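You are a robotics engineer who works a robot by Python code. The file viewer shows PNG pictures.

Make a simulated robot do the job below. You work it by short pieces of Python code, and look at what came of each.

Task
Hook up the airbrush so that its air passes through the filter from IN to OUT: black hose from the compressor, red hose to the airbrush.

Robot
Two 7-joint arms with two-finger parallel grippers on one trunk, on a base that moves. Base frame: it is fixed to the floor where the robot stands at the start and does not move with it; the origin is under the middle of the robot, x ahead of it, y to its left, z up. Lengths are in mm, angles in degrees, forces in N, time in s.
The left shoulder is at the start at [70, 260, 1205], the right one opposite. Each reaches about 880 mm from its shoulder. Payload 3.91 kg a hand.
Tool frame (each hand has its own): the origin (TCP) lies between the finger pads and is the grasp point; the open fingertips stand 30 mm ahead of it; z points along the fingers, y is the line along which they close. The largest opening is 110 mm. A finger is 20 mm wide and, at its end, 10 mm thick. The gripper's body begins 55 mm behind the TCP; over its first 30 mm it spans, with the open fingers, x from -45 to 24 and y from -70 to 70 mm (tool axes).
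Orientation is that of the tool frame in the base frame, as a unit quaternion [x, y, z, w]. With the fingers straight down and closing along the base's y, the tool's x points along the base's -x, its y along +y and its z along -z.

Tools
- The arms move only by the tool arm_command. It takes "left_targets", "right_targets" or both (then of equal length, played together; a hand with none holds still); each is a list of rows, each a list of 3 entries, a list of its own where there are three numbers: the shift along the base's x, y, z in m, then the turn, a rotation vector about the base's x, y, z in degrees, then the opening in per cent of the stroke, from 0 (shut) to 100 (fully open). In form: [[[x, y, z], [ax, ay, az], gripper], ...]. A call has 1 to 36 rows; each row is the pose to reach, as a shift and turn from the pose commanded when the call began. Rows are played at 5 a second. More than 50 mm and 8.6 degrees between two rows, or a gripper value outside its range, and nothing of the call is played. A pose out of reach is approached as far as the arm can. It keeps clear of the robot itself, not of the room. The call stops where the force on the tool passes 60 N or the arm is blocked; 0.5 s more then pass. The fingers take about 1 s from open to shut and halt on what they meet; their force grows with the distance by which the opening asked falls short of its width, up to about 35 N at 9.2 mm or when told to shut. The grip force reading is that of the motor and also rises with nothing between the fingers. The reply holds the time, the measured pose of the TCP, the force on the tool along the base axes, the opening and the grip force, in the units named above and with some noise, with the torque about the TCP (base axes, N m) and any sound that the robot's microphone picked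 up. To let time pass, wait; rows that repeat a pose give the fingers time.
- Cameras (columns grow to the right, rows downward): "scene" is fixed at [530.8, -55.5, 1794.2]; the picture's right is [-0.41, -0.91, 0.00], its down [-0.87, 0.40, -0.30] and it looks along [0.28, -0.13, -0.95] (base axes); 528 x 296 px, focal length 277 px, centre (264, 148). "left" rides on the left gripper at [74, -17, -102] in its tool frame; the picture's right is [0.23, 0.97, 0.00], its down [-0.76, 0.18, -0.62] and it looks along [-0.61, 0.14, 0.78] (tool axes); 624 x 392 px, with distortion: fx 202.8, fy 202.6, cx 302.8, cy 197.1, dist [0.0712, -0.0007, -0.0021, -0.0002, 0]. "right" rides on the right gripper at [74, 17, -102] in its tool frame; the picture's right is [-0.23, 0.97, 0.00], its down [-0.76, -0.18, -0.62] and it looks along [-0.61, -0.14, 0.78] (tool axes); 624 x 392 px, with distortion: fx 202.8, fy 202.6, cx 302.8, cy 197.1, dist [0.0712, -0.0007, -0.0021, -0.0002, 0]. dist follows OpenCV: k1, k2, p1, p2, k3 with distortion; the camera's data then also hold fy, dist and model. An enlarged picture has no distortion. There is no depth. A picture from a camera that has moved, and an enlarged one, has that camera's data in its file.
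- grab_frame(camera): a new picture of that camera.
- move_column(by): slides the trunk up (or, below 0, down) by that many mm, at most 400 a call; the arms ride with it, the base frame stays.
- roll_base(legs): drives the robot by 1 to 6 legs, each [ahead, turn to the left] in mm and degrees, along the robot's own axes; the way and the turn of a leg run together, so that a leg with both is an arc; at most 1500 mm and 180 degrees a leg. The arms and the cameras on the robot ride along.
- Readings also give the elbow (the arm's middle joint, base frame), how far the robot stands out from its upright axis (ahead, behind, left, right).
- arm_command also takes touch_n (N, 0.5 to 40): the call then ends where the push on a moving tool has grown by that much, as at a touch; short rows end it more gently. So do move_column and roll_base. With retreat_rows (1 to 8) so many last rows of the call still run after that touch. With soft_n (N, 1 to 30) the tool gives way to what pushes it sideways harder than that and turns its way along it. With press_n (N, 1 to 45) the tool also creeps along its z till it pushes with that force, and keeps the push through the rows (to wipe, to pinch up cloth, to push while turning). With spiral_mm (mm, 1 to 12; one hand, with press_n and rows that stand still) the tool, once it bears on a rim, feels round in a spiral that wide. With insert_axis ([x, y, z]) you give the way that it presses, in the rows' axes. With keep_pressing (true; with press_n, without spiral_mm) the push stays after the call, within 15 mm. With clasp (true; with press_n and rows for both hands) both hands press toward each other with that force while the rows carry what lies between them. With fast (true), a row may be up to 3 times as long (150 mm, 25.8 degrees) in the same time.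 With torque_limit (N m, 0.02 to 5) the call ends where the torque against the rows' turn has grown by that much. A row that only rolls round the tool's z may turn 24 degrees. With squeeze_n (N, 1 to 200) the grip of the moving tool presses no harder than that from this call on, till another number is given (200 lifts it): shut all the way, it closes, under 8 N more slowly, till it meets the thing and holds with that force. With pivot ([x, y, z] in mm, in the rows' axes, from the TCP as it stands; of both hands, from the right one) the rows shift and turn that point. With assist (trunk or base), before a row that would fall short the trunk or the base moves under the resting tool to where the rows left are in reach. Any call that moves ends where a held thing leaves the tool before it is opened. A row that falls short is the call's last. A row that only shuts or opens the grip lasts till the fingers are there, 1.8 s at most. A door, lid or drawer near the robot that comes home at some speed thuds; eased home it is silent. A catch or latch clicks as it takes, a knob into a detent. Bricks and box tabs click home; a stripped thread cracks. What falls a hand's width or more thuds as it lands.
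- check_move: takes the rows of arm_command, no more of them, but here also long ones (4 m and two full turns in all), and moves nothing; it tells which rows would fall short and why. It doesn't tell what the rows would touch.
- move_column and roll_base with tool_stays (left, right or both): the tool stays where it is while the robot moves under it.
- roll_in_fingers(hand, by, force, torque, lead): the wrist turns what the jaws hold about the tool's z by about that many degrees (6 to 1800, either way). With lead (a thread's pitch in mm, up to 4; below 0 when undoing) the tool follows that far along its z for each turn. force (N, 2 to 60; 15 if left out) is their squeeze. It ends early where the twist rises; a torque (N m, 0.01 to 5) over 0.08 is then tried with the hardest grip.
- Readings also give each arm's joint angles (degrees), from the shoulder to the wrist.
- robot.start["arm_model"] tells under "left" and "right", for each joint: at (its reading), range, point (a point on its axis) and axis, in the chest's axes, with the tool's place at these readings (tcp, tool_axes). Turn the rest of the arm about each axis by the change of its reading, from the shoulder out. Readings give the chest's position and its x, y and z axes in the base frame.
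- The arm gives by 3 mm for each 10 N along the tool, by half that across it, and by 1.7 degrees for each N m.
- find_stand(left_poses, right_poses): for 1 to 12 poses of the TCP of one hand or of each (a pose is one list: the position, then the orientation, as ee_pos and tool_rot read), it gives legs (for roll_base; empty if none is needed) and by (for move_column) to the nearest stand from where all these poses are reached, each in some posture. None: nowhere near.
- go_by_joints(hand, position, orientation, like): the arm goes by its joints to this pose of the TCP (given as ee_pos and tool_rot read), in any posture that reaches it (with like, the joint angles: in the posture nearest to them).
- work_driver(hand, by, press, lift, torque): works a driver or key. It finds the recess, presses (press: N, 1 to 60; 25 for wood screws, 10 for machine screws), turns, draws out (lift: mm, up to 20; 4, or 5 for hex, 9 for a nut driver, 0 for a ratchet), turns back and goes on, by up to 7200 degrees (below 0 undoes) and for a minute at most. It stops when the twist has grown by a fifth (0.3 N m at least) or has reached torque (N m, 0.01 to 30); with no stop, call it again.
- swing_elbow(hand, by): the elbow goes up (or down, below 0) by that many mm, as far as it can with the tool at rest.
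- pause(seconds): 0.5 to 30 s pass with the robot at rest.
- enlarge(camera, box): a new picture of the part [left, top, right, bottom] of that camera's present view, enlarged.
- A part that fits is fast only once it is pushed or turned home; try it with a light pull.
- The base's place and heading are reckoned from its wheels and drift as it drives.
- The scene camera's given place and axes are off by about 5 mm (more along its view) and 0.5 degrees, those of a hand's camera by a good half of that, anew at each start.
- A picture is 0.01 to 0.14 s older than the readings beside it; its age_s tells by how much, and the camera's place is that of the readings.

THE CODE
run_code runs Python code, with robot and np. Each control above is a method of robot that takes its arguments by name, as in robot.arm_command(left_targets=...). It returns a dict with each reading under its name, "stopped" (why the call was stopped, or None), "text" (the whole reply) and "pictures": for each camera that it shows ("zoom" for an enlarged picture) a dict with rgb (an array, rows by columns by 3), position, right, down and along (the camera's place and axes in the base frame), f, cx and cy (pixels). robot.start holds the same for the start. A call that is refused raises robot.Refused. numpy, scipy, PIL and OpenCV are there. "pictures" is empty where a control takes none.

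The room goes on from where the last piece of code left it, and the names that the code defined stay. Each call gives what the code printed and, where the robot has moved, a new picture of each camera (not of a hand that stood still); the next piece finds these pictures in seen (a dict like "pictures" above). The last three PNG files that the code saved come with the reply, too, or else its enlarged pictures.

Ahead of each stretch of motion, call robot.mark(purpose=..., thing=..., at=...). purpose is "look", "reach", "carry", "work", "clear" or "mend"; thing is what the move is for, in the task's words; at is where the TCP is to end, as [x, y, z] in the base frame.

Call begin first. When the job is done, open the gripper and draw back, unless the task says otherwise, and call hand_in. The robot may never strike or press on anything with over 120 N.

Request:
begin()

```text
The code runs in /workdir/runs/start0.
time_s: 0.0
left_ee_pos: [592.4, 26.9, 1213.3]
left_tool_rot: [0.0, 1.0, -0.001, 0.0]
left_force: [0.3, 0.4, 0.4]
left_torque: [-0.04, 0.02, -0.01]
left_gripper_width: 109.7
left_gripper_force: 0.0
left_joint angles: [129.7, -17.8, -137.8, 43.7, -83.2, 68.0, 137.9]
left_elbow: [353.2, 125.1, 1412.3]
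right_ee_pos: [395.6, -394.5, 1166.8]
right_tool_rot: [0.0, 1.0, 0.0, 0.001]
right_force: [1.0, -0.4, 0.2]
right_torque: [-0.04, -0.02, 0.03]
right_gripper_width: 110.0
right_gripper_force: 0.0
right_joint angles: [-14.5, 138.6, 24.5, 122.7, -62.3, 39.2, 150.0]
right_elbow: [169.2, -501.5, 1481.1]
trunk travel left (down, up): [-715.0, 225.0]
robot x, y, heading: [-1.4, -1.4, 0.4]
stands out: [647.0, 284.0, 331.0, 583.0]
chest position: [-1.2, -1.0, 1203.9]
chest axes: [[1.0, 0.0, -0.0002], [0.0, 1.0, 0.0002], [0.0002, -0.0002, 1.0]]
at 0 s; pictures: scene, right, left
```

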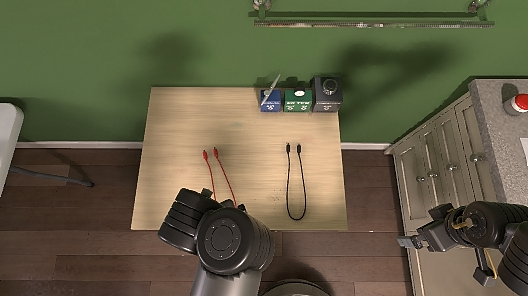

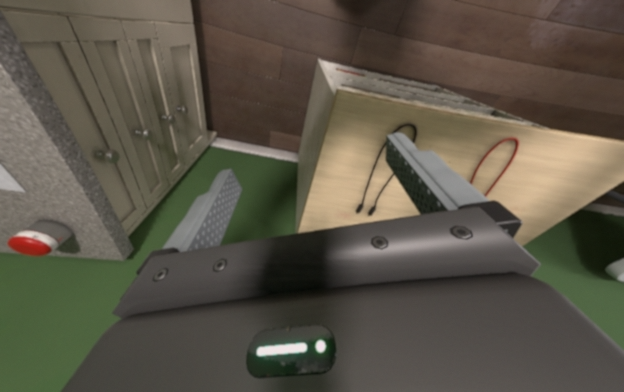

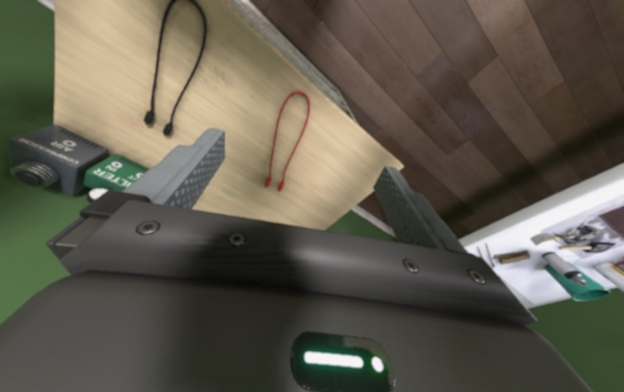

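```python
print(robot.start.keys())
for k,v in robot.start['pictures'].items():
    print(k,{a:(b if a!='rgb' else b.shape) for a,b in v.items()})
print(robot.start['arm_model'])
r1=robot.enlarge(camera='scene',box=[250,65,355,125])
r2=robot.enlarge(camera='scene',box=[190,125,330,230])
r3=robot.enlarge(camera='left',box=[0,100,200,230])
print(r1['text'])
for k,v in r1['pictures'].items():
    print(k,{a:(b if a!='rgb' else b.shape) for a,b in v.items()})
```

```text
dict_keys(['stopped', 'text', 'time_s', 'left_ee_pos', 'left_tool_rot', 'left_force', 'left_torque', 'left_gripper_width', 'left_gripper_force', 'left_joint angles', 'left_elbow', 'right_ee_pos', 'right_tool_rot', 'right_force', 'right_torque', 'right_gripper_width', 'right_gripper_force', 'right_joint angles', 'right_elbow', 'trunk travel left (down, up)', 'robot x, y, heading', 'stands out', 'chest position', 'chest axes', 'pictures', 'arm_model'])
scene {'position': array([ 530.8,  -55.5, 1794.2]), 'right': array([-0.4149, -0.9099,  0.    ]), 'down': array([-0.8671,  0.3953, -0.303 ]), 'along': array([ 0.2757, -0.1257, -0.953 ]), 'f': 277.0, 'cx': 264.0, 'cy': 148.0, 'age_s': 0.092, 'rgb': (296, 528, 3)}
right {'position': array([ 323. , -377.3, 1270.4]), 'right': array([0.2289, 0.9735, 0.0012]), 'down': array([ 0.7613, -0.1798,  0.623 ]), 'along': array([ 0.6067, -0.1417, -0.7821]), 'f': 202.8, 'cx': 302.8, 'cy': 197.1, 'fy': 202.6, 'dist': array([ 0.0712, -0.0007, -0.0021, -0.0002,  0.    ]), 'model': 'radial', 'age_s': 0.023, 'rgb': (392, 624, 3)}
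left {'position': array([ 518.9,    9.5, 1316. ]), 'right': array([-2.274e-01,  9.738e-01,  1.000e-04]), 'down': array([0.7617, 0.1778, 0.623 ]), 'along': array([ 0.6067,  0.1417, -0.7823]), 'f': 202.8, 'cx': 302.8, 'cy': 197.1, 'fy': 202.6, 'dist': array([ 0.0712, -0.0007, -0.0021, -0.0002,  0.    ]), 'model': 'radial', 'age_s': 0.038, 'rgb': (392, 624, 3)}
{'left': {'at': [129.71, -17.81, -137.79, 43.68, -83.17, 67.98, 137.91], 'range': [[-66.0, 170.0], [-23.0, 147.0], [-147.0, 147.0], [2.0, 144.0], [-84.0, 84.0], [-115.0, 115.0], [-172.0, 172.0]], 'point': [[69.8, 188.1, 0.0], [69.8, 260.4, 0.0], [152.9, 225.7, 69.1], [356.7, 124.9, 208.5], [538.8, -21.1, 227.0], [592.1, 27.0, 198.0], [592.2, 27.0, 143.0]], 'axis': [[0.0, -1.0, 0.0002], [-0.639, 0.0002, 0.7692], [-0.7324, 0.3057, -0.6084], [0.6035, 0.7052, -0.3722], [-0.2778, -0.2516, -0.9271], [-0.6703, 0.7421, -0.0006], [-0.0004, 0.0003, 1.0]], 'slides': [False, False, False, False, False, False, False], 'tcp': [592.2, 27.0, 8.0], 'tool_axes': [[-1.0, 0.0, -0.0004], [0.0, 1.0, -0.0003], [0.0004, -0.0003, -1.0]]}, 'right': {'at': [-14.45, 138.63, 24.55, 122.7, -62.32, 39.22, 150.0], 'range': [[-66.0, 170.0], [-23.0, 147.0], [-147.0, 147.0], [2.0, 144.0], [-84.0, 84.0], [-115.0, 115.0], [-172.0, 172.0]], 'point': [[69.8, -187.5, 0.1], [69.8, -259.9, 0.1], [91.1, -334.9, 82.7], [170.1, -500.2, 276.4], [352.8, -368.5, 212.5], [395.2, -393.1, 152.5], [395.3, -393.1, 97.5]], 'axis': [[0.0, -1.0, 0.0002], [-0.9684, 0.0001, 0.2494], [0.1872, -0.6607, 0.7269], [-0.2524, 0.6828, 0.6856], [0.6704, -0.3875, 0.6327], [0.5006, 0.8657, -0.0002], [0.0003, -0.0004, -1.0]], 'slides': [False, False, False, False, False, False, False], 'tcp': [395.3, -393.2, -37.5], 'tool_axes': [[-1.0, 0.0007, -0.0003], [0.0007, 1.0, -0.0004], [0.0003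, -0.0004, -1.0]]}}
4.93 times; it has an f, cx and cy of its own
zoom {'position': array([ 530.8,  -55.5, 1794.2]), 'right': array([-0.4149, -0.9099,  0.    ]), 'down': array([-0.8671,  0.3953, -0.303 ]), 'along': array([ 0.2757, -0.1257, -0.953 ]), 'f': 1366.5, 'cx': 74.1, 'cy': 409.5, 'age_s': 0.092, 'rgb': (296, 528, 3)}
at 0 s; pictures: 002_zoom.png, 003_zoom.png, 004_zoom.png
```

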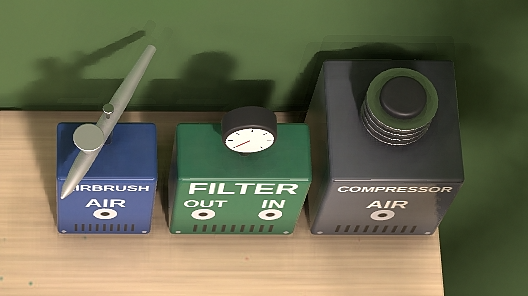

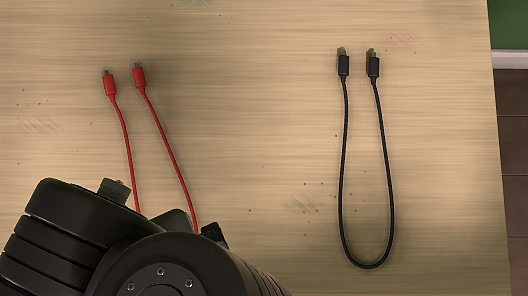

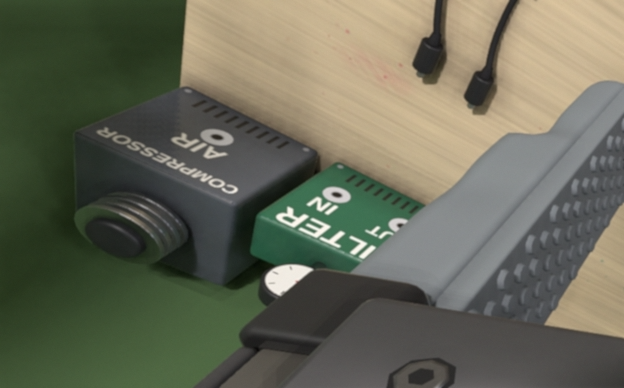

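```python
import cv2
from PIL import Image
from scipy.spatial.transform import Rotation as Rot
from scipy.optimize import least_squares
np.set_printoptions(precision=2,suppress=True,linewidth=150)
def ray(p,u,v):
    if 'dist' in p and p.get('dist') is not None:
        K=np.array([[p['f'],0,p['cx']],[0,p.get('fy',p['f']),p['cy']],[0,0,1.]])
        x,y=cv2.undistortPoints(np.array([[[u,v]]],float),K,np.array(p['dist'],float))[0,0]
    else:
        x=(u-p['cx'])/p['f'];y=(v-p['cy'])/p.get('fy',p['f'])
    d=x*np.array(p['right'])+y*np.array(p['down'])+np.array(p['along'])
    return np.array(p['position'],float),d/np.linalg.norm(d)
def proj(p,P):
    d=np.array(P,float)-p['position']
    c=np.array([d@p['right'],d@p['down'],d@p['along']])
    if 'dist' in p and p.get('dist') is not None:
        K=np.array([[p['f'],0,p['cx']],[0,p.get('fy',p['f']),p['cy']],[0,0,1.]])
        return cv2.projectPoints(c.reshape(1,1,3),np.zeros(3),np.zeros(3),K,np.array(p['dist'],float))[0].ravel()
    return np.array([p['cx']+p['f']*c[0]/c[2],p['cy']+p.get('fy',p['f'])*c[1]/c[2]])
def tri(*obs):
    A=np.zeros((3,3));b=np.zeros(3);rs=[]
    for p,u,v in obs:
        o,d=ray(p,u,v);M=np.eye(3)-np.outer(d,d);A+=M;b+=M@o;rs.append((o,d))
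    X=np.linalg.solve(A,b)
    return X,[float(np.linalg.norm(np.cross(X-o,d))) for o,d in rs]
def onz(p,u,v,z):
    o,d=ray(p,u,v);return o+d*(z-o[2])/d[2]
def onplane(p,u,v,P,n):
    o,d=ray(p,u,v);return o+d*((np.array(P)-o)@n)/(d@n)
def zoom(cam,box):
    return robot.enlarge(camera=cam,box=[int(round(b)) for b in box])['pictures']['zoom']
def save(p,name,s=2,marks=()):
    im=cv2.resize(p['rgb'],None,fx=s,fy=s,interpolation=cv2.INTER_CUBIC)
    for m in marks:
        q=(proj(p,m) if len(m)==3 else np.array(m))
        q=(q+0.5)*s-0.5
        cv2.drawMarker(im,(int(round(q[0])),int(round(q[1]))),(255,0,255),cv2.MARKER_CROSS,9,1)
    Image.fromarray(im).save(name)
S0=robot.start['pictures']
Zbox=r1['pictures']['zoom'];Zh=r2['pictures']['zoom'];ZL0=r3['pictures']['zoom']
Zs1=zoom('scene',[260,132,330,172])
Zs2=zoom('scene',[180,137,250,177])
ZL1=zoom('left',[110,90,210,153])
ZL2=zoom('left',[225,150,325,213])
ZR1=zoom('right',[320,165,420,228])
save(Zs1,'a.png');save(Zs2,'b.png');save(ZL1,'c.png')
```

```text
at 0 s; pictures: a.png, b.png, c.png
```

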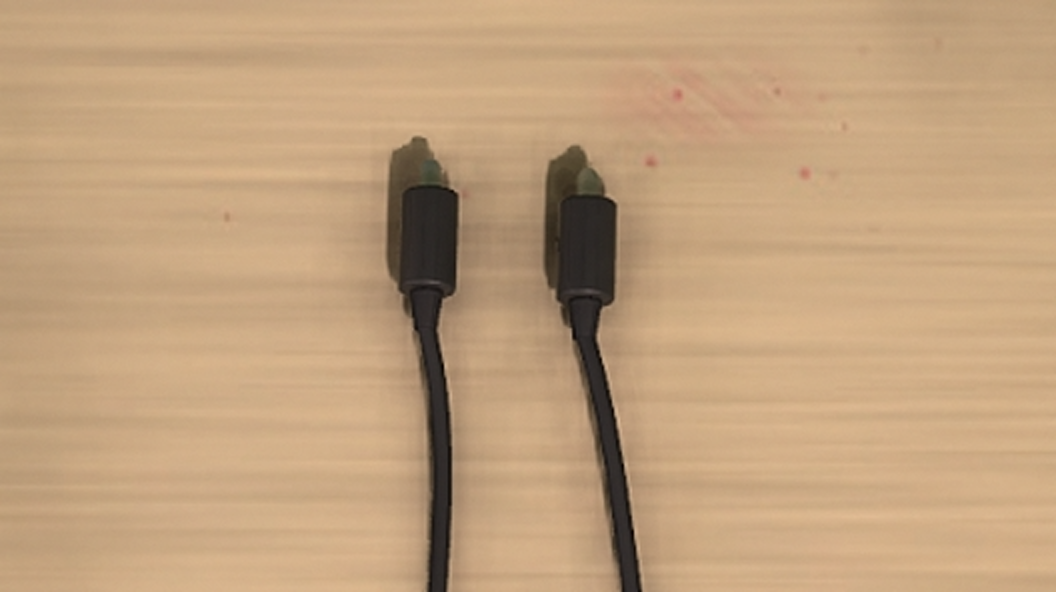

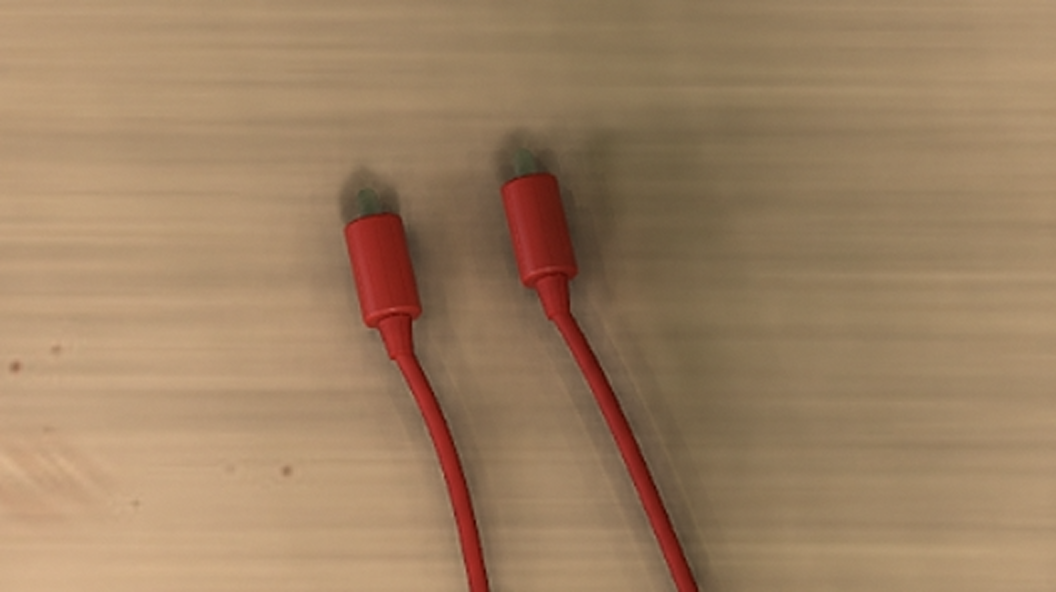

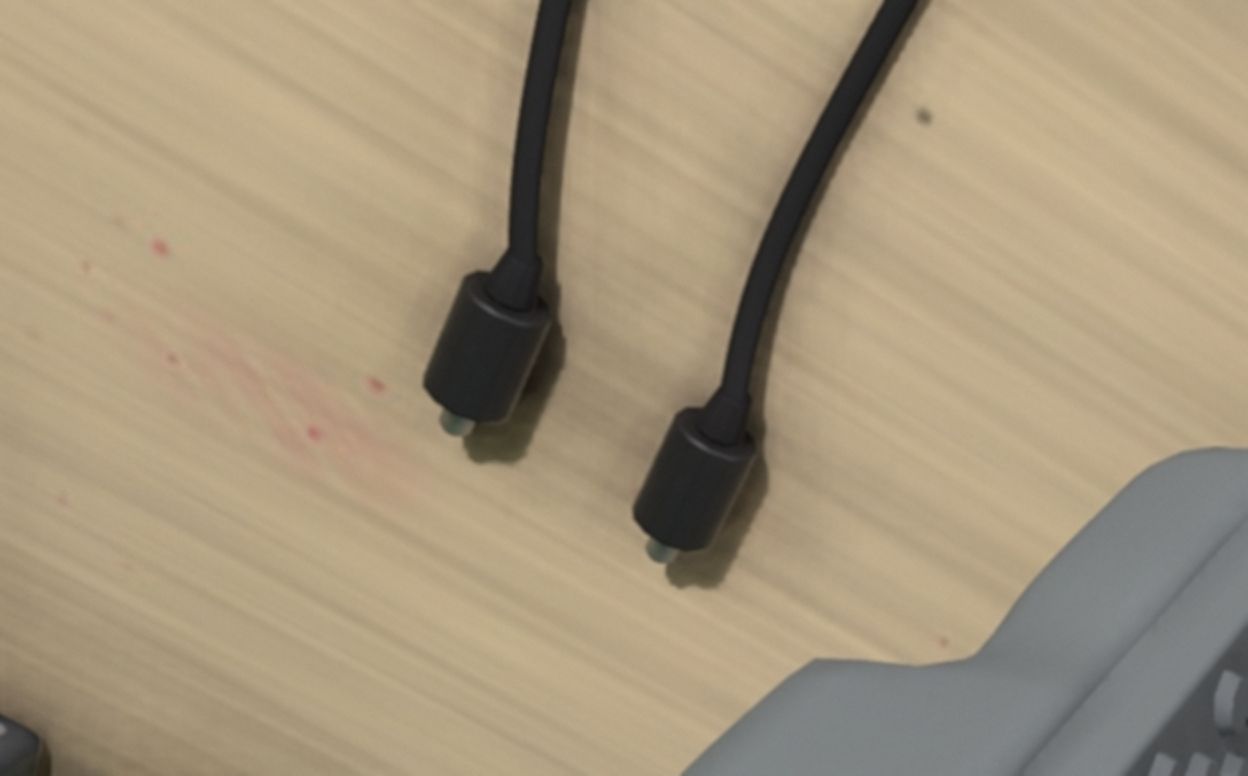

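```python
save(ZL2,'a.png');save(ZR1,'b.png');save(Zbox,'c.png')
```

```text
at 0 s; pictures: a.png, b.png, c.png
```

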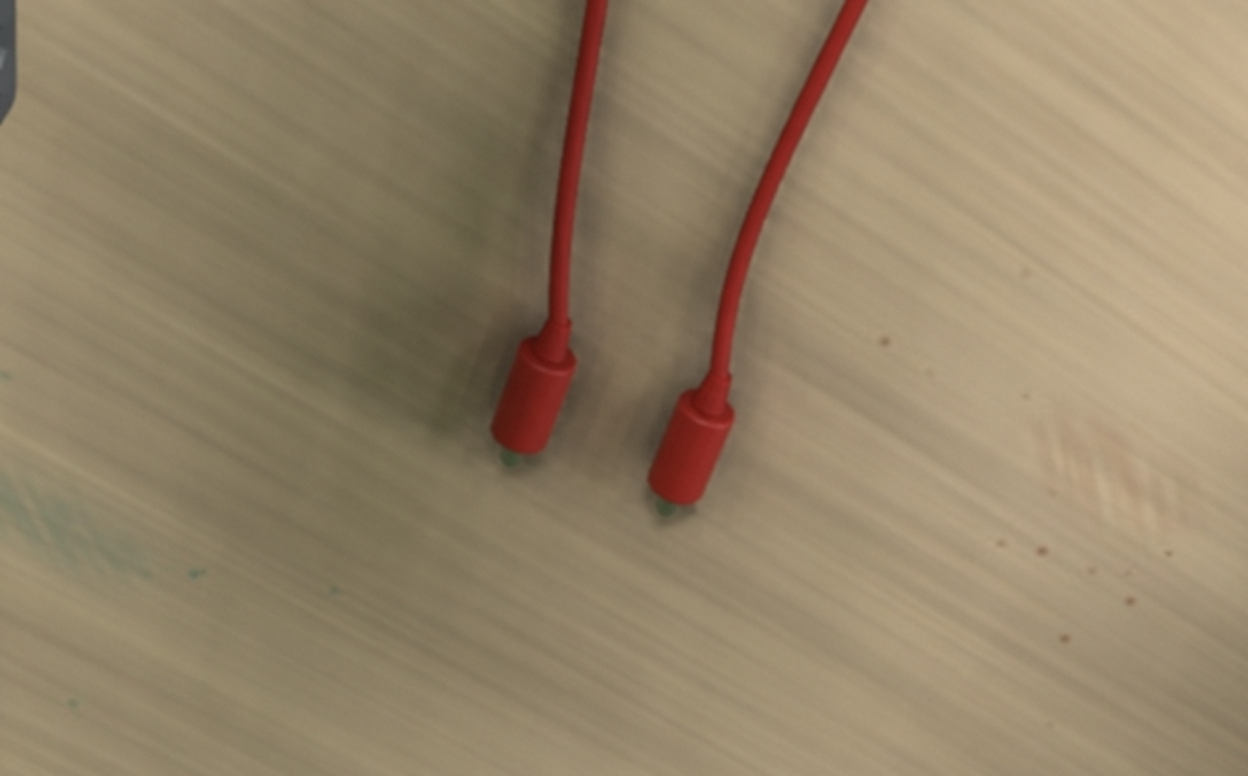

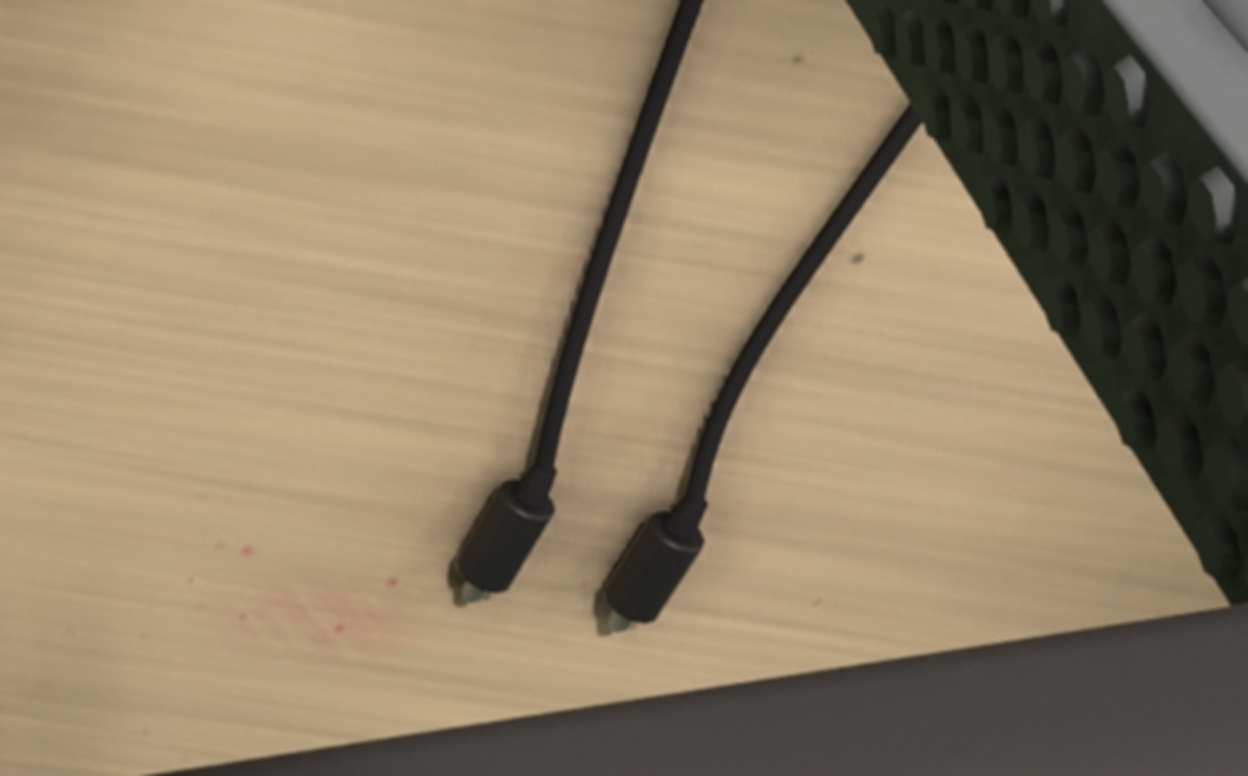

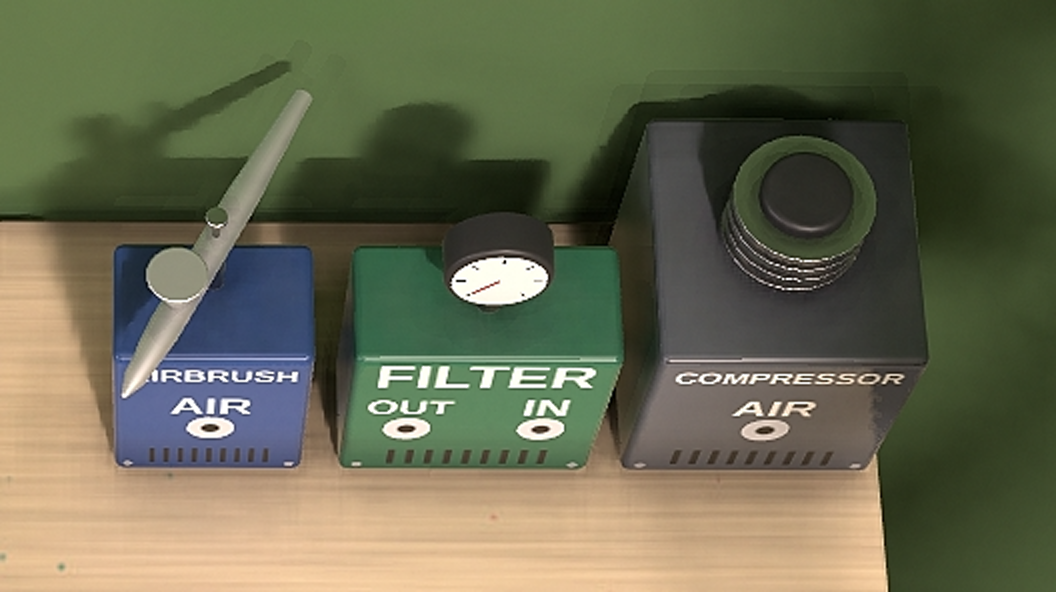

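```python
def h(p,u,v,s=2): return (p,(u+.5)/s-.5,(v+.5)/s-.5)
print('spots')
print(tri(h(Zs1,804,173),h(ZL1,160,247),h(ZR1,247,550)))
print(tri(h(Zs1,651,161),h(ZL1,376,384),h(ZR1,392,581)))
print(tri(h(Zs1,678,95),h(ZL1,314,433),h(ZR1,340,629)))
print(tri(h(Zs1,227,217),h(ZL1,944,641),h(ZR1,817,601)))
print(tri(h(Zs2,287,470),h(ZL2,884,341)))
print(tri(h(Zs2,15,367),h(ZL2,1042,551)))
print('plugs')
print(tri(h(Zs1,587,250),h(ZL1,487,347),h(ZR1,505,535)))
print(tri(h(Zs1,429,240),h(ZL1,694,478),h(ZR1,654,567)))
print(tri(h(Zs2,540,230),h(ZL2,534,396)))
print(tri(h(Zs2,383,268),h(ZL2,691,447)))
print('sockets')
print(tri(h(Zbox,765,430),(ZL0,217,138)))
print(tri(h(Zbox,540,429),(ZL0,336,195)))
print(tri(h(Zbox,407,429),(ZL0,401,226)))
print('screws')
print(tri(h(Zbox,855,466),(ZL0,188,91)))
print(tri(h(Zbox,640,465),(ZL0,307,150)))
print(tri(h(Zbox,572,465),(ZL0,339,166)))
```

```text
spots
(array([ 756.88, -365.11,  804.36]), [2.290116224273705, 1.166461398731999, 1.6818990210452252])
(array([ 776.02, -330.85,  804.2 ]), [2.1323609698040826, 1.2008280033221794, 1.5429752266264012])
(array([ 789.16, -345.2 ,  804.73]), [2.3391265845047404, 1.357055656211149, 1.7435319465941885])
(array([ 807.69, -225.9 ,  804.04]), [2.302065580906489, 1.2687703622436184, 1.798629931309372])
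(array([840.39,  64.32, 815.86]), [1.0446225810238536, 1.0446225810237997])
(array([891.96, 115.97, 817.39]), [1.051109580835201, 1.0511095808352846])
plugs
(array([ 759.82, -303.31,  811.4 ]), [2.0070708552044536, 1.0572649239895602, 1.5102806065243946])
(array([ 778.55, -268.09,  811.68]), [1.8722609065946156, 0.8842611847129606, 1.588352252106266])
(array([869.7 , -14.46, 822.78]), [1.381844731418379, 1.3818447314184665])
(array([876.89,  24.37, 821.66]), [1.26575546445683, 1.2657554644568294])
sockets
(array([ 848.45, -456.  ,  851.77]), [1.146593759247823, 1.146593759247558])
(array([ 883.56, -378.44,  852.56]), [0.7898742999441518, 0.7898742999441749])
(array([ 904.62, -332.42,  852.48]), [1.0242268456748667, 1.0242268456749464])
screws
(array([ 831.21, -494.69,  818.94]), [1.0349885070740017, 1.0349885070739953])
(array([ 866.86, -418.4 ,  818.37]), [1.3991641374955375, 1.3991641374952608])
(array([ 876.54, -393.93,  820.4 ]), [0.6432192307957769, 0.6432192307955725])
at 0 s; pictures: none, as the robot has not moved
```

```python
sc=S0['scene']
zt=806
C={n:onz(sc,*uv,zt) for n,uv in dict(bl=(151,87),fr=(347,230),fl=(131,229),r=(339,113)).items()}
print(C)
e=C['fl']-C['fr'];print('front edge dir',np.degrees(np.arctan2(e[1],e[0]))-90,np.linalg.norm(e))
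yaw=-24.5
A=np.array([np.cos(np.radians(yaw)),np.sin(np.radians(yaw)),0]);Lf=np.array([-A[1],A[0],0]);Z=np.array([0,0,1.])
T=lambda P:np.array([np.dot(P,A),np.dot(P,Lf),P[2]])
B=lambda t:t[0]*A+t[1]*Lf+t[2]*Z
for n in C:print(n,T(C[n]))
for n,P in dict(b1=[759.82,-303.31,811.4],b2=[778.55,-268.09,811.68],r1=onz(*h(Zs2,540,230),813),r2=onz(*h(Zs2,383,268),813),sC=[848.45,-456.,851.77],sI=[883.56,-378.44,852.56],sO=[904.62,-332.42,852.48]).items(): print(n,T(P))
P0=np.array([883.56,-378.44,852.56])
for n,uv in dict(sA=(211,428),ctopL=(667,361),ctopR=(925,361),ftop=(490,357),atop=(211,357),cbot=(750,471),abot=(211,469)).items(): print(n,T(onplane(*h(Zbox,*uv),P0,A)))
for z in (900,920,940,960,980): print('nozzle',z,T(onz(*h(Zbox,125,397),z)))
for z in (0,200,300,400): print('base front',z,T(onz(sc,295,280,z)))
print('right cabinet floor',T(onz(sc,390,152,0)),T(onz(sc,410,290,0)))
print('counter',T(onz(sc,469,80,900)),T(onz(sc,505,270,900)))
print('hose loop',T(onz(sc,297,219,zt)),T(onz(S0['left'],300,93,zt)))
Za=zoom('scene',[220,230,340,296]);Zb=zoom('right',[290,40,560,200]);Zc=zoom('right',[130,140,300,280])
save(Za,'a.png');save(Zb,'b.png');save(Zc,'c.png')
```

```text
{'bl': array([1239.84,  121.16,  806.  ]), 'fr': array([ 431.  , -322.12,  806.  ]), 'fl': array([740.81, 349.4 , 806.  ]), 'r': array([ 825.65, -511.41,  806.  ])}
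front edge dir -24.766718750532007 739.5354807465344
bl [1077.96  624.4   806.  ]
fr [ 525.77 -114.38  806.  ]
fl [529.21 625.14 806.  ]
r [ 963.39 -122.98  806.  ]
b1 [817.19  39.09 811.4 ]
b2 [819.63  78.91 811.68]
r1 [800.54 347.9  813.  ]
r2 [790.67 386.49 813.  ]
sC [961.16 -63.1  851.77]
sI [960.94  22.04 852.56]
sO [961.02  72.65 852.48]
sA [960.94 145.95 852.71]
ctopL [960.94 -16.86 907.46]
ctopR [ 960.94 -109.66  907.42]
ftop [960.94  47.17 910.59]
atop [960.94 147.21 910.63]
cbot [960.94 -66.26 814.25]
abot [960.94 145.16 816.19]
nozzle 900 [950.4 178.1 900. ]
nozzle 920 [940.47 177.91 920.  ]
nozzle 940 [930.53 177.72 940.  ]
nozzle 960 [920.59 177.53 960.  ]
nozzle 980 [910.65 177.34 980.  ]
base front 0 [258.92 -13.35   0.  ]
base front 200 [286.46   7.05 200.  ]
base front 300 [300.24  17.24 300.  ]
base front 400 [314.01  27.44 400.  ]
right cabinet floor [1047.9  -682.97    0.  ] [ 205.52 -683.63    0.  ]
counter [1052.33 -583.69  900.  ] [ 409.81 -546.48  900.  ]
hose loop [562.32  55.37 806.  ] [556.62 284.11 806.  ]
at 0 s; pictures: a.png, b.png, c.png
```

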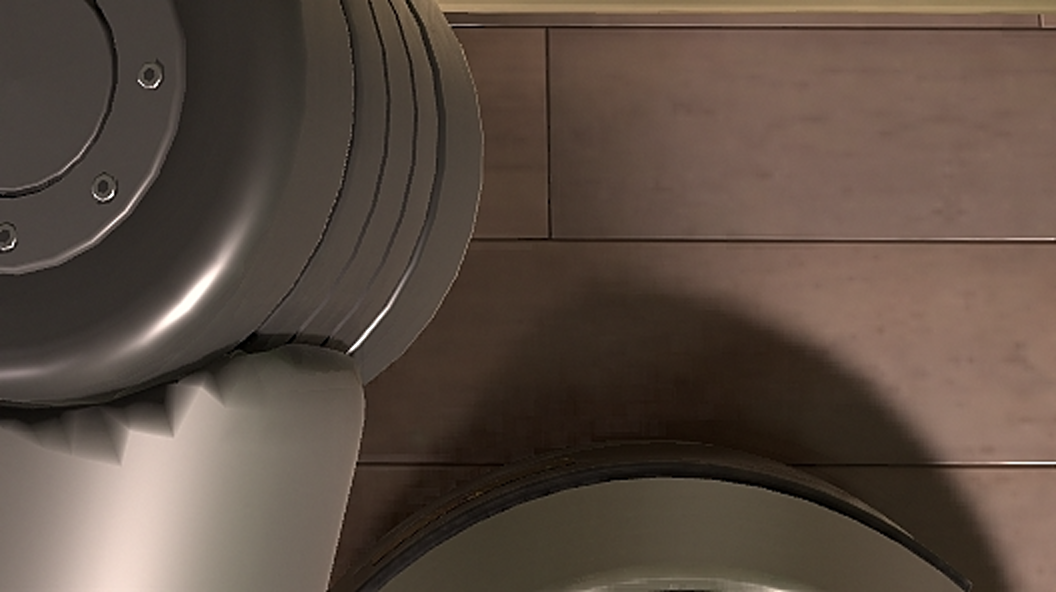

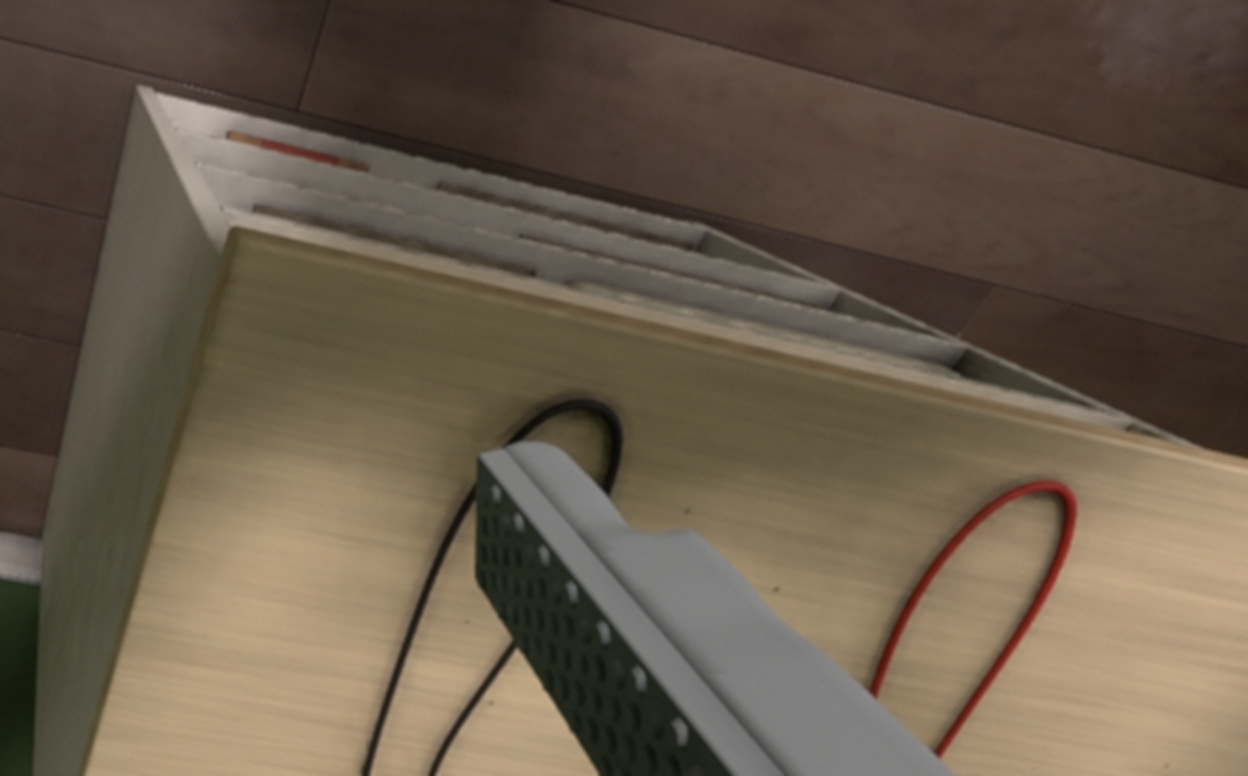

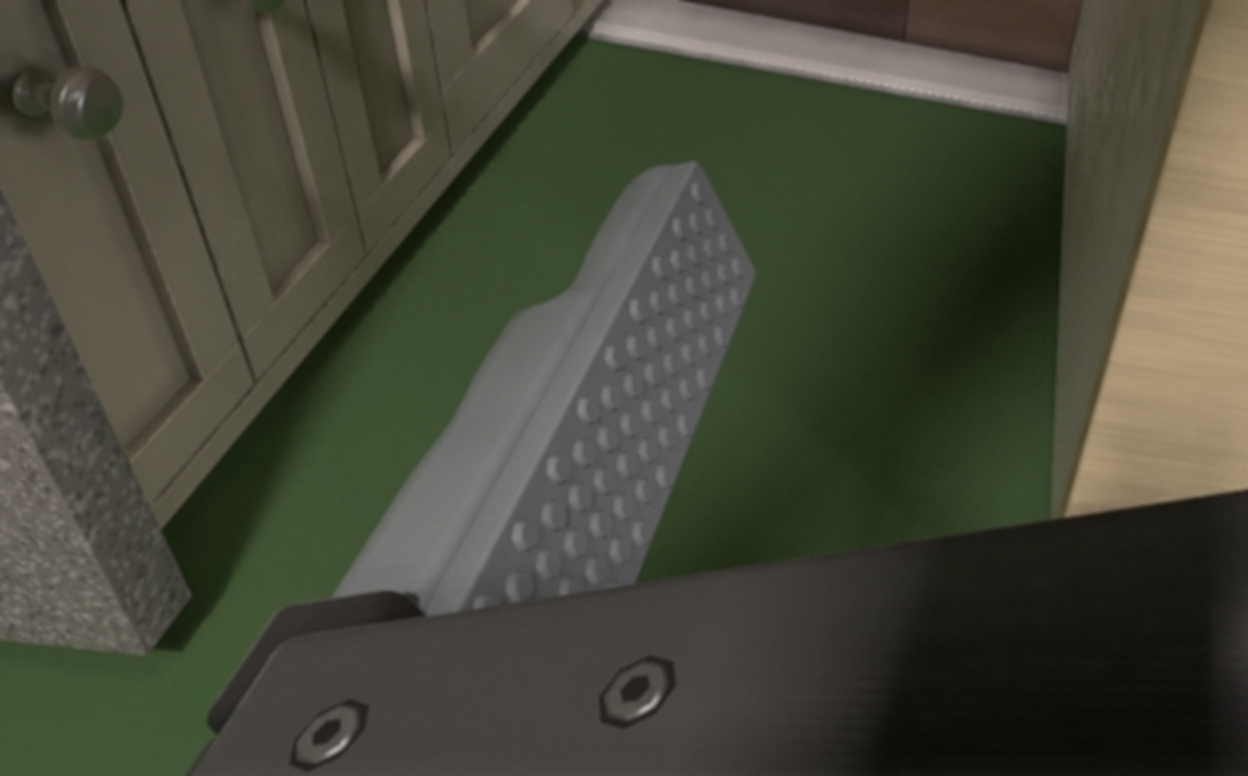

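```python
def Rtool(th,yw=0,roll=0):
    # th: fingers lean forward from straight down; yw: heading relative to the table; roll about the plug axis (+ leans to the right)
    a=Rot.from_rotvec(Z*np.radians(yw)).apply(A);l=np.cross(Z,a)
    z=np.sin(np.radians(th))*a-np.cos(np.radians(th))*Z
    R=Rot.from_matrix(np.c_[np.cross(l,z),l,z])
    return Rot.from_rotvec(a*np.radians(roll))*R
def pose(tip_t,th,yw=0,roll=0):
    R=Rtool(th,yw,roll);return B(np.array(tip_t,float))-R.apply([0,0,30]),R
pl=lambda p:[*map(float,p[0]),*map(float,p[1].as_quat())]
Rp=[pose([817,39,813],30),pose([820,79,813],30),pose([950,-63,852],30),pose([950,22,852],30)]
Lp=[pose([800,348,813],35,7),pose([790,386,813],35,7),pose([950,73,852],35),pose([950,146,852],40,0,30)]
try:
    r=robot.find_stand(left_poses=[pl(p) for p in Lp],right_poses=[pl(p) for p in Rp]);print(r['text'] if r else r)
except Exception as e: print(e)
AM=robot.start['arm_model']
def fk(hand,q,full=False):
    m=AM[hand];R=Rot.identity();t=np.zeros(3);pts=[]
    for i in range(7):
        ax=np.array(m['axis'][i]);ax=ax/np.linalg.norm(ax);p=np.array(m['point'][i]);pts.append(R.apply(p)+t)
        Ri=Rot.from_rotvec(ax*np.radians(q[i]-m['at'][i]))
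        t=R.apply(p-Ri.apply(p))+t;R=R*Ri
    out=(R.apply(m['tcp'])+t,R*Rot.from_matrix(np.array(m['tool_axes']).T))
    return out+(pts,) if full else out
def ik(hand,P,R,chest,hd,q0):
    Rc=Rot.from_euler('z',hd,degrees=True);Pc=Rc.inv().apply(P-chest);Rt=Rc.inv()*R
    rg=np.array(AM[hand]['range'])
    def f(q):
        p,r=fk(hand,q);return np.r_[p-Pc,(r*Rt.inv()).as_rotvec()*300,0.003*(q-q0)]
    s=least_squares(f,np.clip(q0,rg[:,0]+1,rg[:,1]-1),bounds=(rg[:,0],rg[:,1]))
    return s.x,np.linalg.norm(s.fun[:6])
for st in ([190,60,1204],[190,60,1100]):
  print(st)
  for hand,ps in (('right',Rp),('left',Lp)):
    for p in ps:
        q,e=ik(hand,*p,B(np.array(st,float)),yaw,np.array(AM[hand]['at']));print(hand,q.round(),round(e,1),fk(hand,q,True)[2][3].round())
```

```text
legs: [[0.0, -18.4], [237.2, 0.0], [0.0, 3.4]]
by: -100.0
[190, 60, 1204]
right [-66. 147.  45. 119. -28. -21. 160.] 227.3 [ 380. -448.  114.]
right [-66. 147.  47. 119. -28. -20. 160.] 256.5 [ 380. -447.  115.]
right [-66. 147.  44. 102. -27. -12. 152.] 190.1 [ 380. -448.  113.]
right [-66. 147.  48. 106. -28. -14. 153.] 243.2 [ 380. -447.  115.]
left [ 101.   28. -144.  105.  -33.  -36.  166.] 0.0 [412. 420.  42.]
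left [ 102.   34. -145.  107.  -29.  -36.  160.] 0.0 [392. 457.  42.]
left [  93.  -13. -137.   48.  -42.   -1.  164.] 0.0 [434. 154.  -4.]
left [  87.  -21. -147.   37.  -59.   -8.  151.] 0.0 [414. 107. -43.]
[190, 60, 1100]
right [-66. 147.  57. 118. -40. -18. 164.] 182.2 [ 380. -444.  120.]
right [-66. 147.  59. 118. -39. -18. 164.] 213.1 [ 379. -444.  120.]
right [-66. 147.  56.  99. -39. -10. 151.] 147.6 [ 380. -444.  119.]
right [-66. 147.  59. 103. -38. -11. 154.] 203.9 [ 379. -444.  120.]
left [ 115.   30. -140.  113.  -44.  -28.  172.] 0.0 [386. 435. 118.]
left [ 116.   37. -142.  115.  -42.  -29.  166.] 0.0 [363. 472. 115.]
left [ 105.  -11. -133.   56.  -47.    3.  165.] 0.0 [430. 167.  74.]
left [ 103.  -20. -147.   52.  -61.   -1.  157.] 0.0 [416. 114.  55.]
at 0 s; pictures: scene
```

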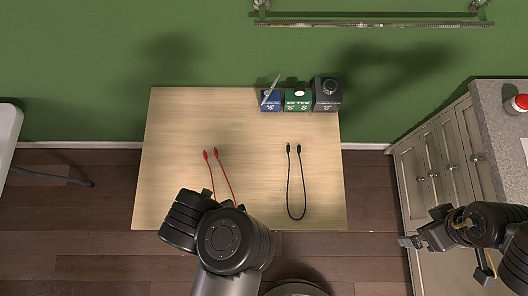

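```python
import time
def _rod(ax,a):
    K=np.array([[0,-ax[2],ax[1]],[ax[2],0,-ax[0]],[-ax[1],ax[0],0]]);return np.eye(3)+np.sin(a)*K+(1-np.cos(a))*K@K
MD={k:dict(ax=np.array(m['axis'])/np.linalg.norm(m['axis'],axis=1)[:,None],p=np.array(m['point']),at=np.array(m['at']),tcp=np.array(m['tcp']),R=np.array(m['tool_axes']).T,rg=np.array(m['range'])) for k,m in AM.items() if k in('left','right')}
def fkj(hand,q):
    m=MD[hand];R=np.eye(3);t=np.zeros(3);pts=[];axs=[]
    for i in range(7):
        p=m['p'][i];pts.append(R@p+t);axs.append(R@m['ax'][i])
        Ri=_rod(m['ax'][i],np.radians(q[i]-m['at'][i]));t=R@(p-Ri@p)+t;R=R@Ri
    P=R@m['tcp']+t;pts=np.array(pts);axs=np.array(axs)
    J=np.r_[np.cross(axs,P-pts).T,axs.T*300]*np.pi/180
    return P,R@m['R'],J,pts
def ik2(hand,P,R,chest,hd,q0,n=80,center=1.0):
    Rc=Rot.from_euler('z',hd,degrees=True);Pc=Rc.inv().apply(P-chest);Rt=(Rc.inv()*R).as_matrix()
    rg=MD[hand]['rg'];q=np.array(q0,float)
    for it in range(n):
        p,r,J,pts=fkj(hand,q);e=np.r_[Pc-p,Rot.from_matrix(Rt@r.T).as_rotvec()*300]
        Jp=J.T@np.linalg.inv(J@J.T+0.02*np.eye(6))
        g=(np.exp(-(q-rg[:,0])/15)-np.exp(-(rg[:,1]-q)/15))*10*center*(it<n-8)
        dq=Jp@e+(np.eye(7)-Jp@J)@g
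        dq*=min(1,15/max(abs(dq).max(),1e-9));q=np.clip(q+dq,rg[:,0],rg[:,1])
    return q,np.linalg.norm(e),min((q-rg[:,0]).min(),(rg[:,1]-q).min()),pts[3]
rng=np.random.default_rng(0)
for st,hd in (([190,60,1100],yaw),):
  print(st,hd)
  for hand in ('right','left'):
    for i,p in enumerate(Rp+Lp):
        sols=[]
        for k in range(10):
            rg=MD[hand]['rg'];q,e,mg,el=ik2(hand,*p,B(np.array(st,float)),hd,rng.uniform(rg[:,0],rg[:,1]),n=60)
            if e<1 and not any(abs(q-s[0]).max()<25 for s in sols): sols.append((q,mg,el))
        for s in sols: print(hand,i,s[0].round(),round(s[1]),s[2].round())
```

```text
[190, 60, 1100] -24.5
right 0 [ 113.   -8. -135.   91.  -47.   -8. -171.] 1 [ 421. -187.  124.]
right 1 [  42.  -10.  -37.   88.   -2. -104.   41.] 11 [ 336. -174. -256.]
right 1 [ 92.  -3. -98.  78. -77. -26. 170.] 2 [ 446. -209.    9.]
right 2 [ 59.  -5.  -6.  62. -55. -92.  62.] 18 [ 407. -223. -170.]
right 2 [ 56.  -9. -22.  65.  44. -93. -20.] 14 [ 394. -190. -186.]
right 3 [  95.   -5. -102.   44.  -65.  -11.  139.] 18 [ 444. -199.   27.]
right 3 [ 59. -17. -25.  55.  42. -88. -12.] 6 [ 391. -137. -160.]
right 6 [ 57. -17. -31.  57.  24. -84.  10.] 6 [ 385. -133. -169.]
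right 6 [ 84.  -9. -69.  39. -67. -43. 120.] 14 [ 439. -175.  -29.]
right 6 [ 61. -12. -29.  56. -27. -84.  57.] 11 [ 404. -167. -155.]
right 7 [ 53. -14. -21.  62. -26. -64.  68.] 9 [ 377. -158. -198.]
right 7 [ 62.  -6. -40.  59. -42. -52. 101.] 17 [ 412. -204. -153.]
right 7 [ 83.   0. -86.  59. -42. -26. 144.] 23 [ 446. -231.  -45.]
right 7 [ 105.  -10. -140.   63.  -17.   -6. -170.] 2 [ 433. -175.   70.]
left 0 [  41.  -13.  -30.   88.  -21. -105.   52.] 10 [ 330.  161. -258.]
left 0 [  45.   -8.  -47.   88.   22. -105.   26.] 10 [ 347.  185. -248.]
left 0 [ 92.  -3. -98.  78. -78. -26. 171.] 1 [446. 207.   9.]
left 0 [ 112.  -13. -133.   85.  -48.   -5. -170.] 2 [415. 151. 115.]
left 1 [  44.   -4.  -46.   92.   27. -106.   20.] 9 [ 347.  213. -255.]
left 1 [  39.  -10.  -27.   93.  -17. -106.   45.] 9 [ 324.  181. -271.]
left 1 [ 113.   -8. -135.   90.  -46.   -7. -172.] 0 [421. 185. 124.]
left 3 [ 65. -17. -26.  45. -21. -84.  52.] 6 [ 407.  137. -124.]
left 4 [  96.   41. -107.  112.  -67.  -34.  164.] 8 [375. 485.  25.]
left 4 [  30.   18.  -24.  113.   39. -107.   -6.] 8 [ 278.  365. -300.]
left 5 [  97.   47. -108.  113.  -64.  -34.  159.] 13 [347. 518.  23.]
left 5 [  26.    0.   10.  116.   -7. -106.    2.] 9 [ 261.  268. -328.]
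left 5 [  30.  -10.   27.  115.  -36. -107.   12.] 8 [ 281.  209. -312.]
left 5 [  26.   14.   -9.  115.   28. -107.  -10.] 8 [ 259.  344. -318.]
left 6 [ 84.  -4. -72.  45. -69. -41. 124.] 15 [444. 203. -29.]
left 6 [ 57. -19. -27.  56.  47. -82. -14.] 4 [ 381.  121. -167.]
left 6 [ 64.  -8. -29.  54. -50. -81.  79.] 15 [ 417.  192. -137.]
left 7 [ 86.  -8. -86.  41. -78. -53. 122.] 6 [439. 175. -23.]
at 0 s; pictures: none, as the robot has not moved
```

```python
allp=[pose([817,39,815],35),pose([820,79,815],35),pose([950,-63,852],35),pose([950,22,852],35),pose([800,348,815],40,7),pose([790,386,815],40,7),pose([950,73,852],40),pose([950,146,852],40,0,30)]
res=[]
t0=time.time()
for a0,l0 in ((200,60),(200,0),(200,-60),(200,-120)):
  for dh in (0,-12,-24):
    for cz in (1204,1120):
        out=[]
        for p in allp:
            q,e,mg,el=ik2('left',*p,B(np.array([a0,l0,cz],float)),yaw+dh,[90,15,-90,70,-60,-40,130],n=40)
            out.append((mg if e<1 else -e,el[2]+cz))
        out=np.array(out);print(a0,l0,dh,cz,out[:,0].round(),out[:,1].round())
print(time.time()-t0)
```

```text
200 60 0 1204 [  7.   8. -96.  11.  27.  34.  23.  17.] [1066. 1079. 1098. 1113. 1095. 1103. 1103. 1098.]
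200 60 0 1120 [ -7.  -9. -30.  11.   7.  15.  19.   6.] [1089. 1095. 1034. 1090. 1112. 1105. 1081. 1093.]
200 60 -12 1204 [-21. -20.  17.  19.  22.  25.  21.   4.] [1083. 1086. 1110. 1112. 1113. 1124. 1098. 1145.]
200 60 -12 1120 [-91. -89.  14.  11.  -9.   9.  11.   4.] [1102. 1106. 1089. 1112. 1127. 1110. 1105. 1160.]
200 60 -24 1204 [-118. -114.   12.   10.   18.   18.   12.    1.] [1112. 1117. 1105. 1125. 1148. 1169. 1110. 1185.]
200 60 -24 1120 [-184. -180.    5.    2.  -21.    9.    0.  -13.] [1143. 1149. 1117. 1136. 1122. 1109. 1129. 1180.]
200 0 0 1204 [ 9. 11.  7. 21. 37. 36. 31. 18.] [1086. 1093. 1098. 1118. 1107. 1115. 1107. 1108.]
200 0 0 1120 [-14.  -8.   7.  17.  22.  26.  19.   7.] [1096. 1107. 1082. 1100. 1095. 1089. 1091. 1121.]
200 0 -12 1204 [-24. -15.  20.  18.  27.  27.  22.   6.] [1088. 1098. 1110. 1121. 1131. 1144. 1108. 1159.]
200 0 -12 1120 [-94. -81.  10.  12.  19.  20.  14.   5.] [1111. 1111. 1105. 1125. 1098. 1096. 1113. 1170.]
200 0 -24 1204 [-117.  -94.   10.   13.   20.   22.   17.    2.] [1121. 1118. 1119. 1136. 1178. 1198. 1121. 1189.]
200 0 -24 1120 [-187. -166.    3.    3.   12.   14.    4.   -8.] [1157. 1162. 1132. 1143. 1115. 1132. 1133. 1186.]
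200 -60 0 1204 [12. 16. 17. 26. 39. 40. 32. 18.] [1097. 1102. 1117. 1123. 1119. 1127. 1113. 1119.]
200 -60 0 1120 [-7.  2. 17. 18. 29. 33. 21. 10.] [1111. 1122. 1096. 1110. 1085. 1085. 1098. 1132.]
200 -60 -12 1204 [-13.   3.  18.  20.  30.  32.  26.   9.] [1104. 1118. 1117. 1130. 1150. 1163. 1119. 1160.]
200 -60 -12 1120 [-83. -57.  11.  14.  23.  25.  17.   7.] [1116. 1124. 1120. 1131. 1097. 1106. 1116. 1171.]
200 -60 -24 1204 [-90. -44.  12.  16.  25.  27.  23.   5.] [1119. 1125. 1132. 1143. 1204. 1219. 1131. 1187.]
200 -60 -24 1120 [-161. -120.    2.    6.   17.   20.   11.    3.] [1168. 1165. 1141. 1146. 1137. 1149. 1129. 1187.]
200 -120 0 1204 [17. 22. 26. 27. 44. 46. 34. 22.] [1105. 1108. 1121. 1129. 1130. 1137. 1119. 1126.]
200 -120 0 1120 [ 3.  9. 17. 20. 35. 39. 24. 13.] [1124. 1123. 1106. 1116. 1085. 1088. 1101. 1132.]
200 -120 -12 1204 [ 5. 15. 19. 23. 36. 38. 31. 13.] [1120. 1121. 1126. 1136. 1166. 1178. 1127. 1153.]
200 -120 -12 1120 [-48.  -8.  13.  17.  29.  31.  20.   9.] [1130. 1137. 1129. 1133. 1108. 1118. 1113. 1165.]
200 -120 -24 1204 [-24.   9.  15.  21.  31.  35.  30.   9.] [1131. 1136. 1140. 1147. 1222. 1233. 1140. 1175.]
200 -120 -24 1120 [-104.  -45.    5.   13.   24.   28.   18.    5.] [1166. 1149. 1146. 1142. 1152. 1159. 1119. 1176.]
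7.822070837020874
at 0 s; pictures: none, as the robot has not moved
```

```python
Za=zoom('scene',[400,60,528,296]);Zb=zoom('right',[0,0,200,300])
save(Za,'a.png',2);save(Zb,'b.png',2)
pr=S0['right']
for uv in ((0,15),(60,130),(128,255),(0,0),(0,100),(0,170),(25,190),(35,240)): print(uv,T(onz(pr,*uv,900)))
for a0,l0,cz in ((190,-70,1204),(190,-90,1204),(170,-90,1204),(180,-80,1250)):
    out=[]
    for p in allp:
        q,e,mg,el=ik2('left',*p,B(np.array([a0,l0,cz],float)),yaw,[90,15,-90,70,-60,-40,130],n=40)
        out.append((mg if e<1 else -e,q[3]))
    out=np.array(out);print(a0,l0,cz,out[:,0].round(),out[:,1].round())
```

```text
(0, 15) [ 529.84 -577.52  900.  ]
(60, 130) [ 677.12 -590.06  900.  ]
(128, 255) [1042.97 -595.75  900.  ]
(0, 0) [ 514.2  -567.84  900.  ]
(0, 100) [ 644.21 -645.73  900.  ]
(0, 170) [ 788.63 -727.13  900.  ]
(25, 190) [ 834.12 -715.02  900.  ]
(35, 240) [1006.51 -780.91  900.  ]
190 -70 1204 [14. 18. 17. 28. 42. 43. 33. 21.] [ 91.  94.  40.  55. 102. 101.  67.  59.]
190 -90 1204 [16. 20. 21. 28. 43. 44. 34. 22.] [ 93.  96.  44.  58. 101. 100.  68.  61.]
170 -90 1204 [19. 22. 17. 30. 47. 49. 36. 27.] [89. 91. 34. 50. 97. 95. 62. 54.]
180 -80 1250 [25. 29. 15. 29. 50. 51. 39. 34.] [86. 88. 31. 48. 94. 93. 60. 52.]
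at 0 s; pictures: a.png, b.png
```

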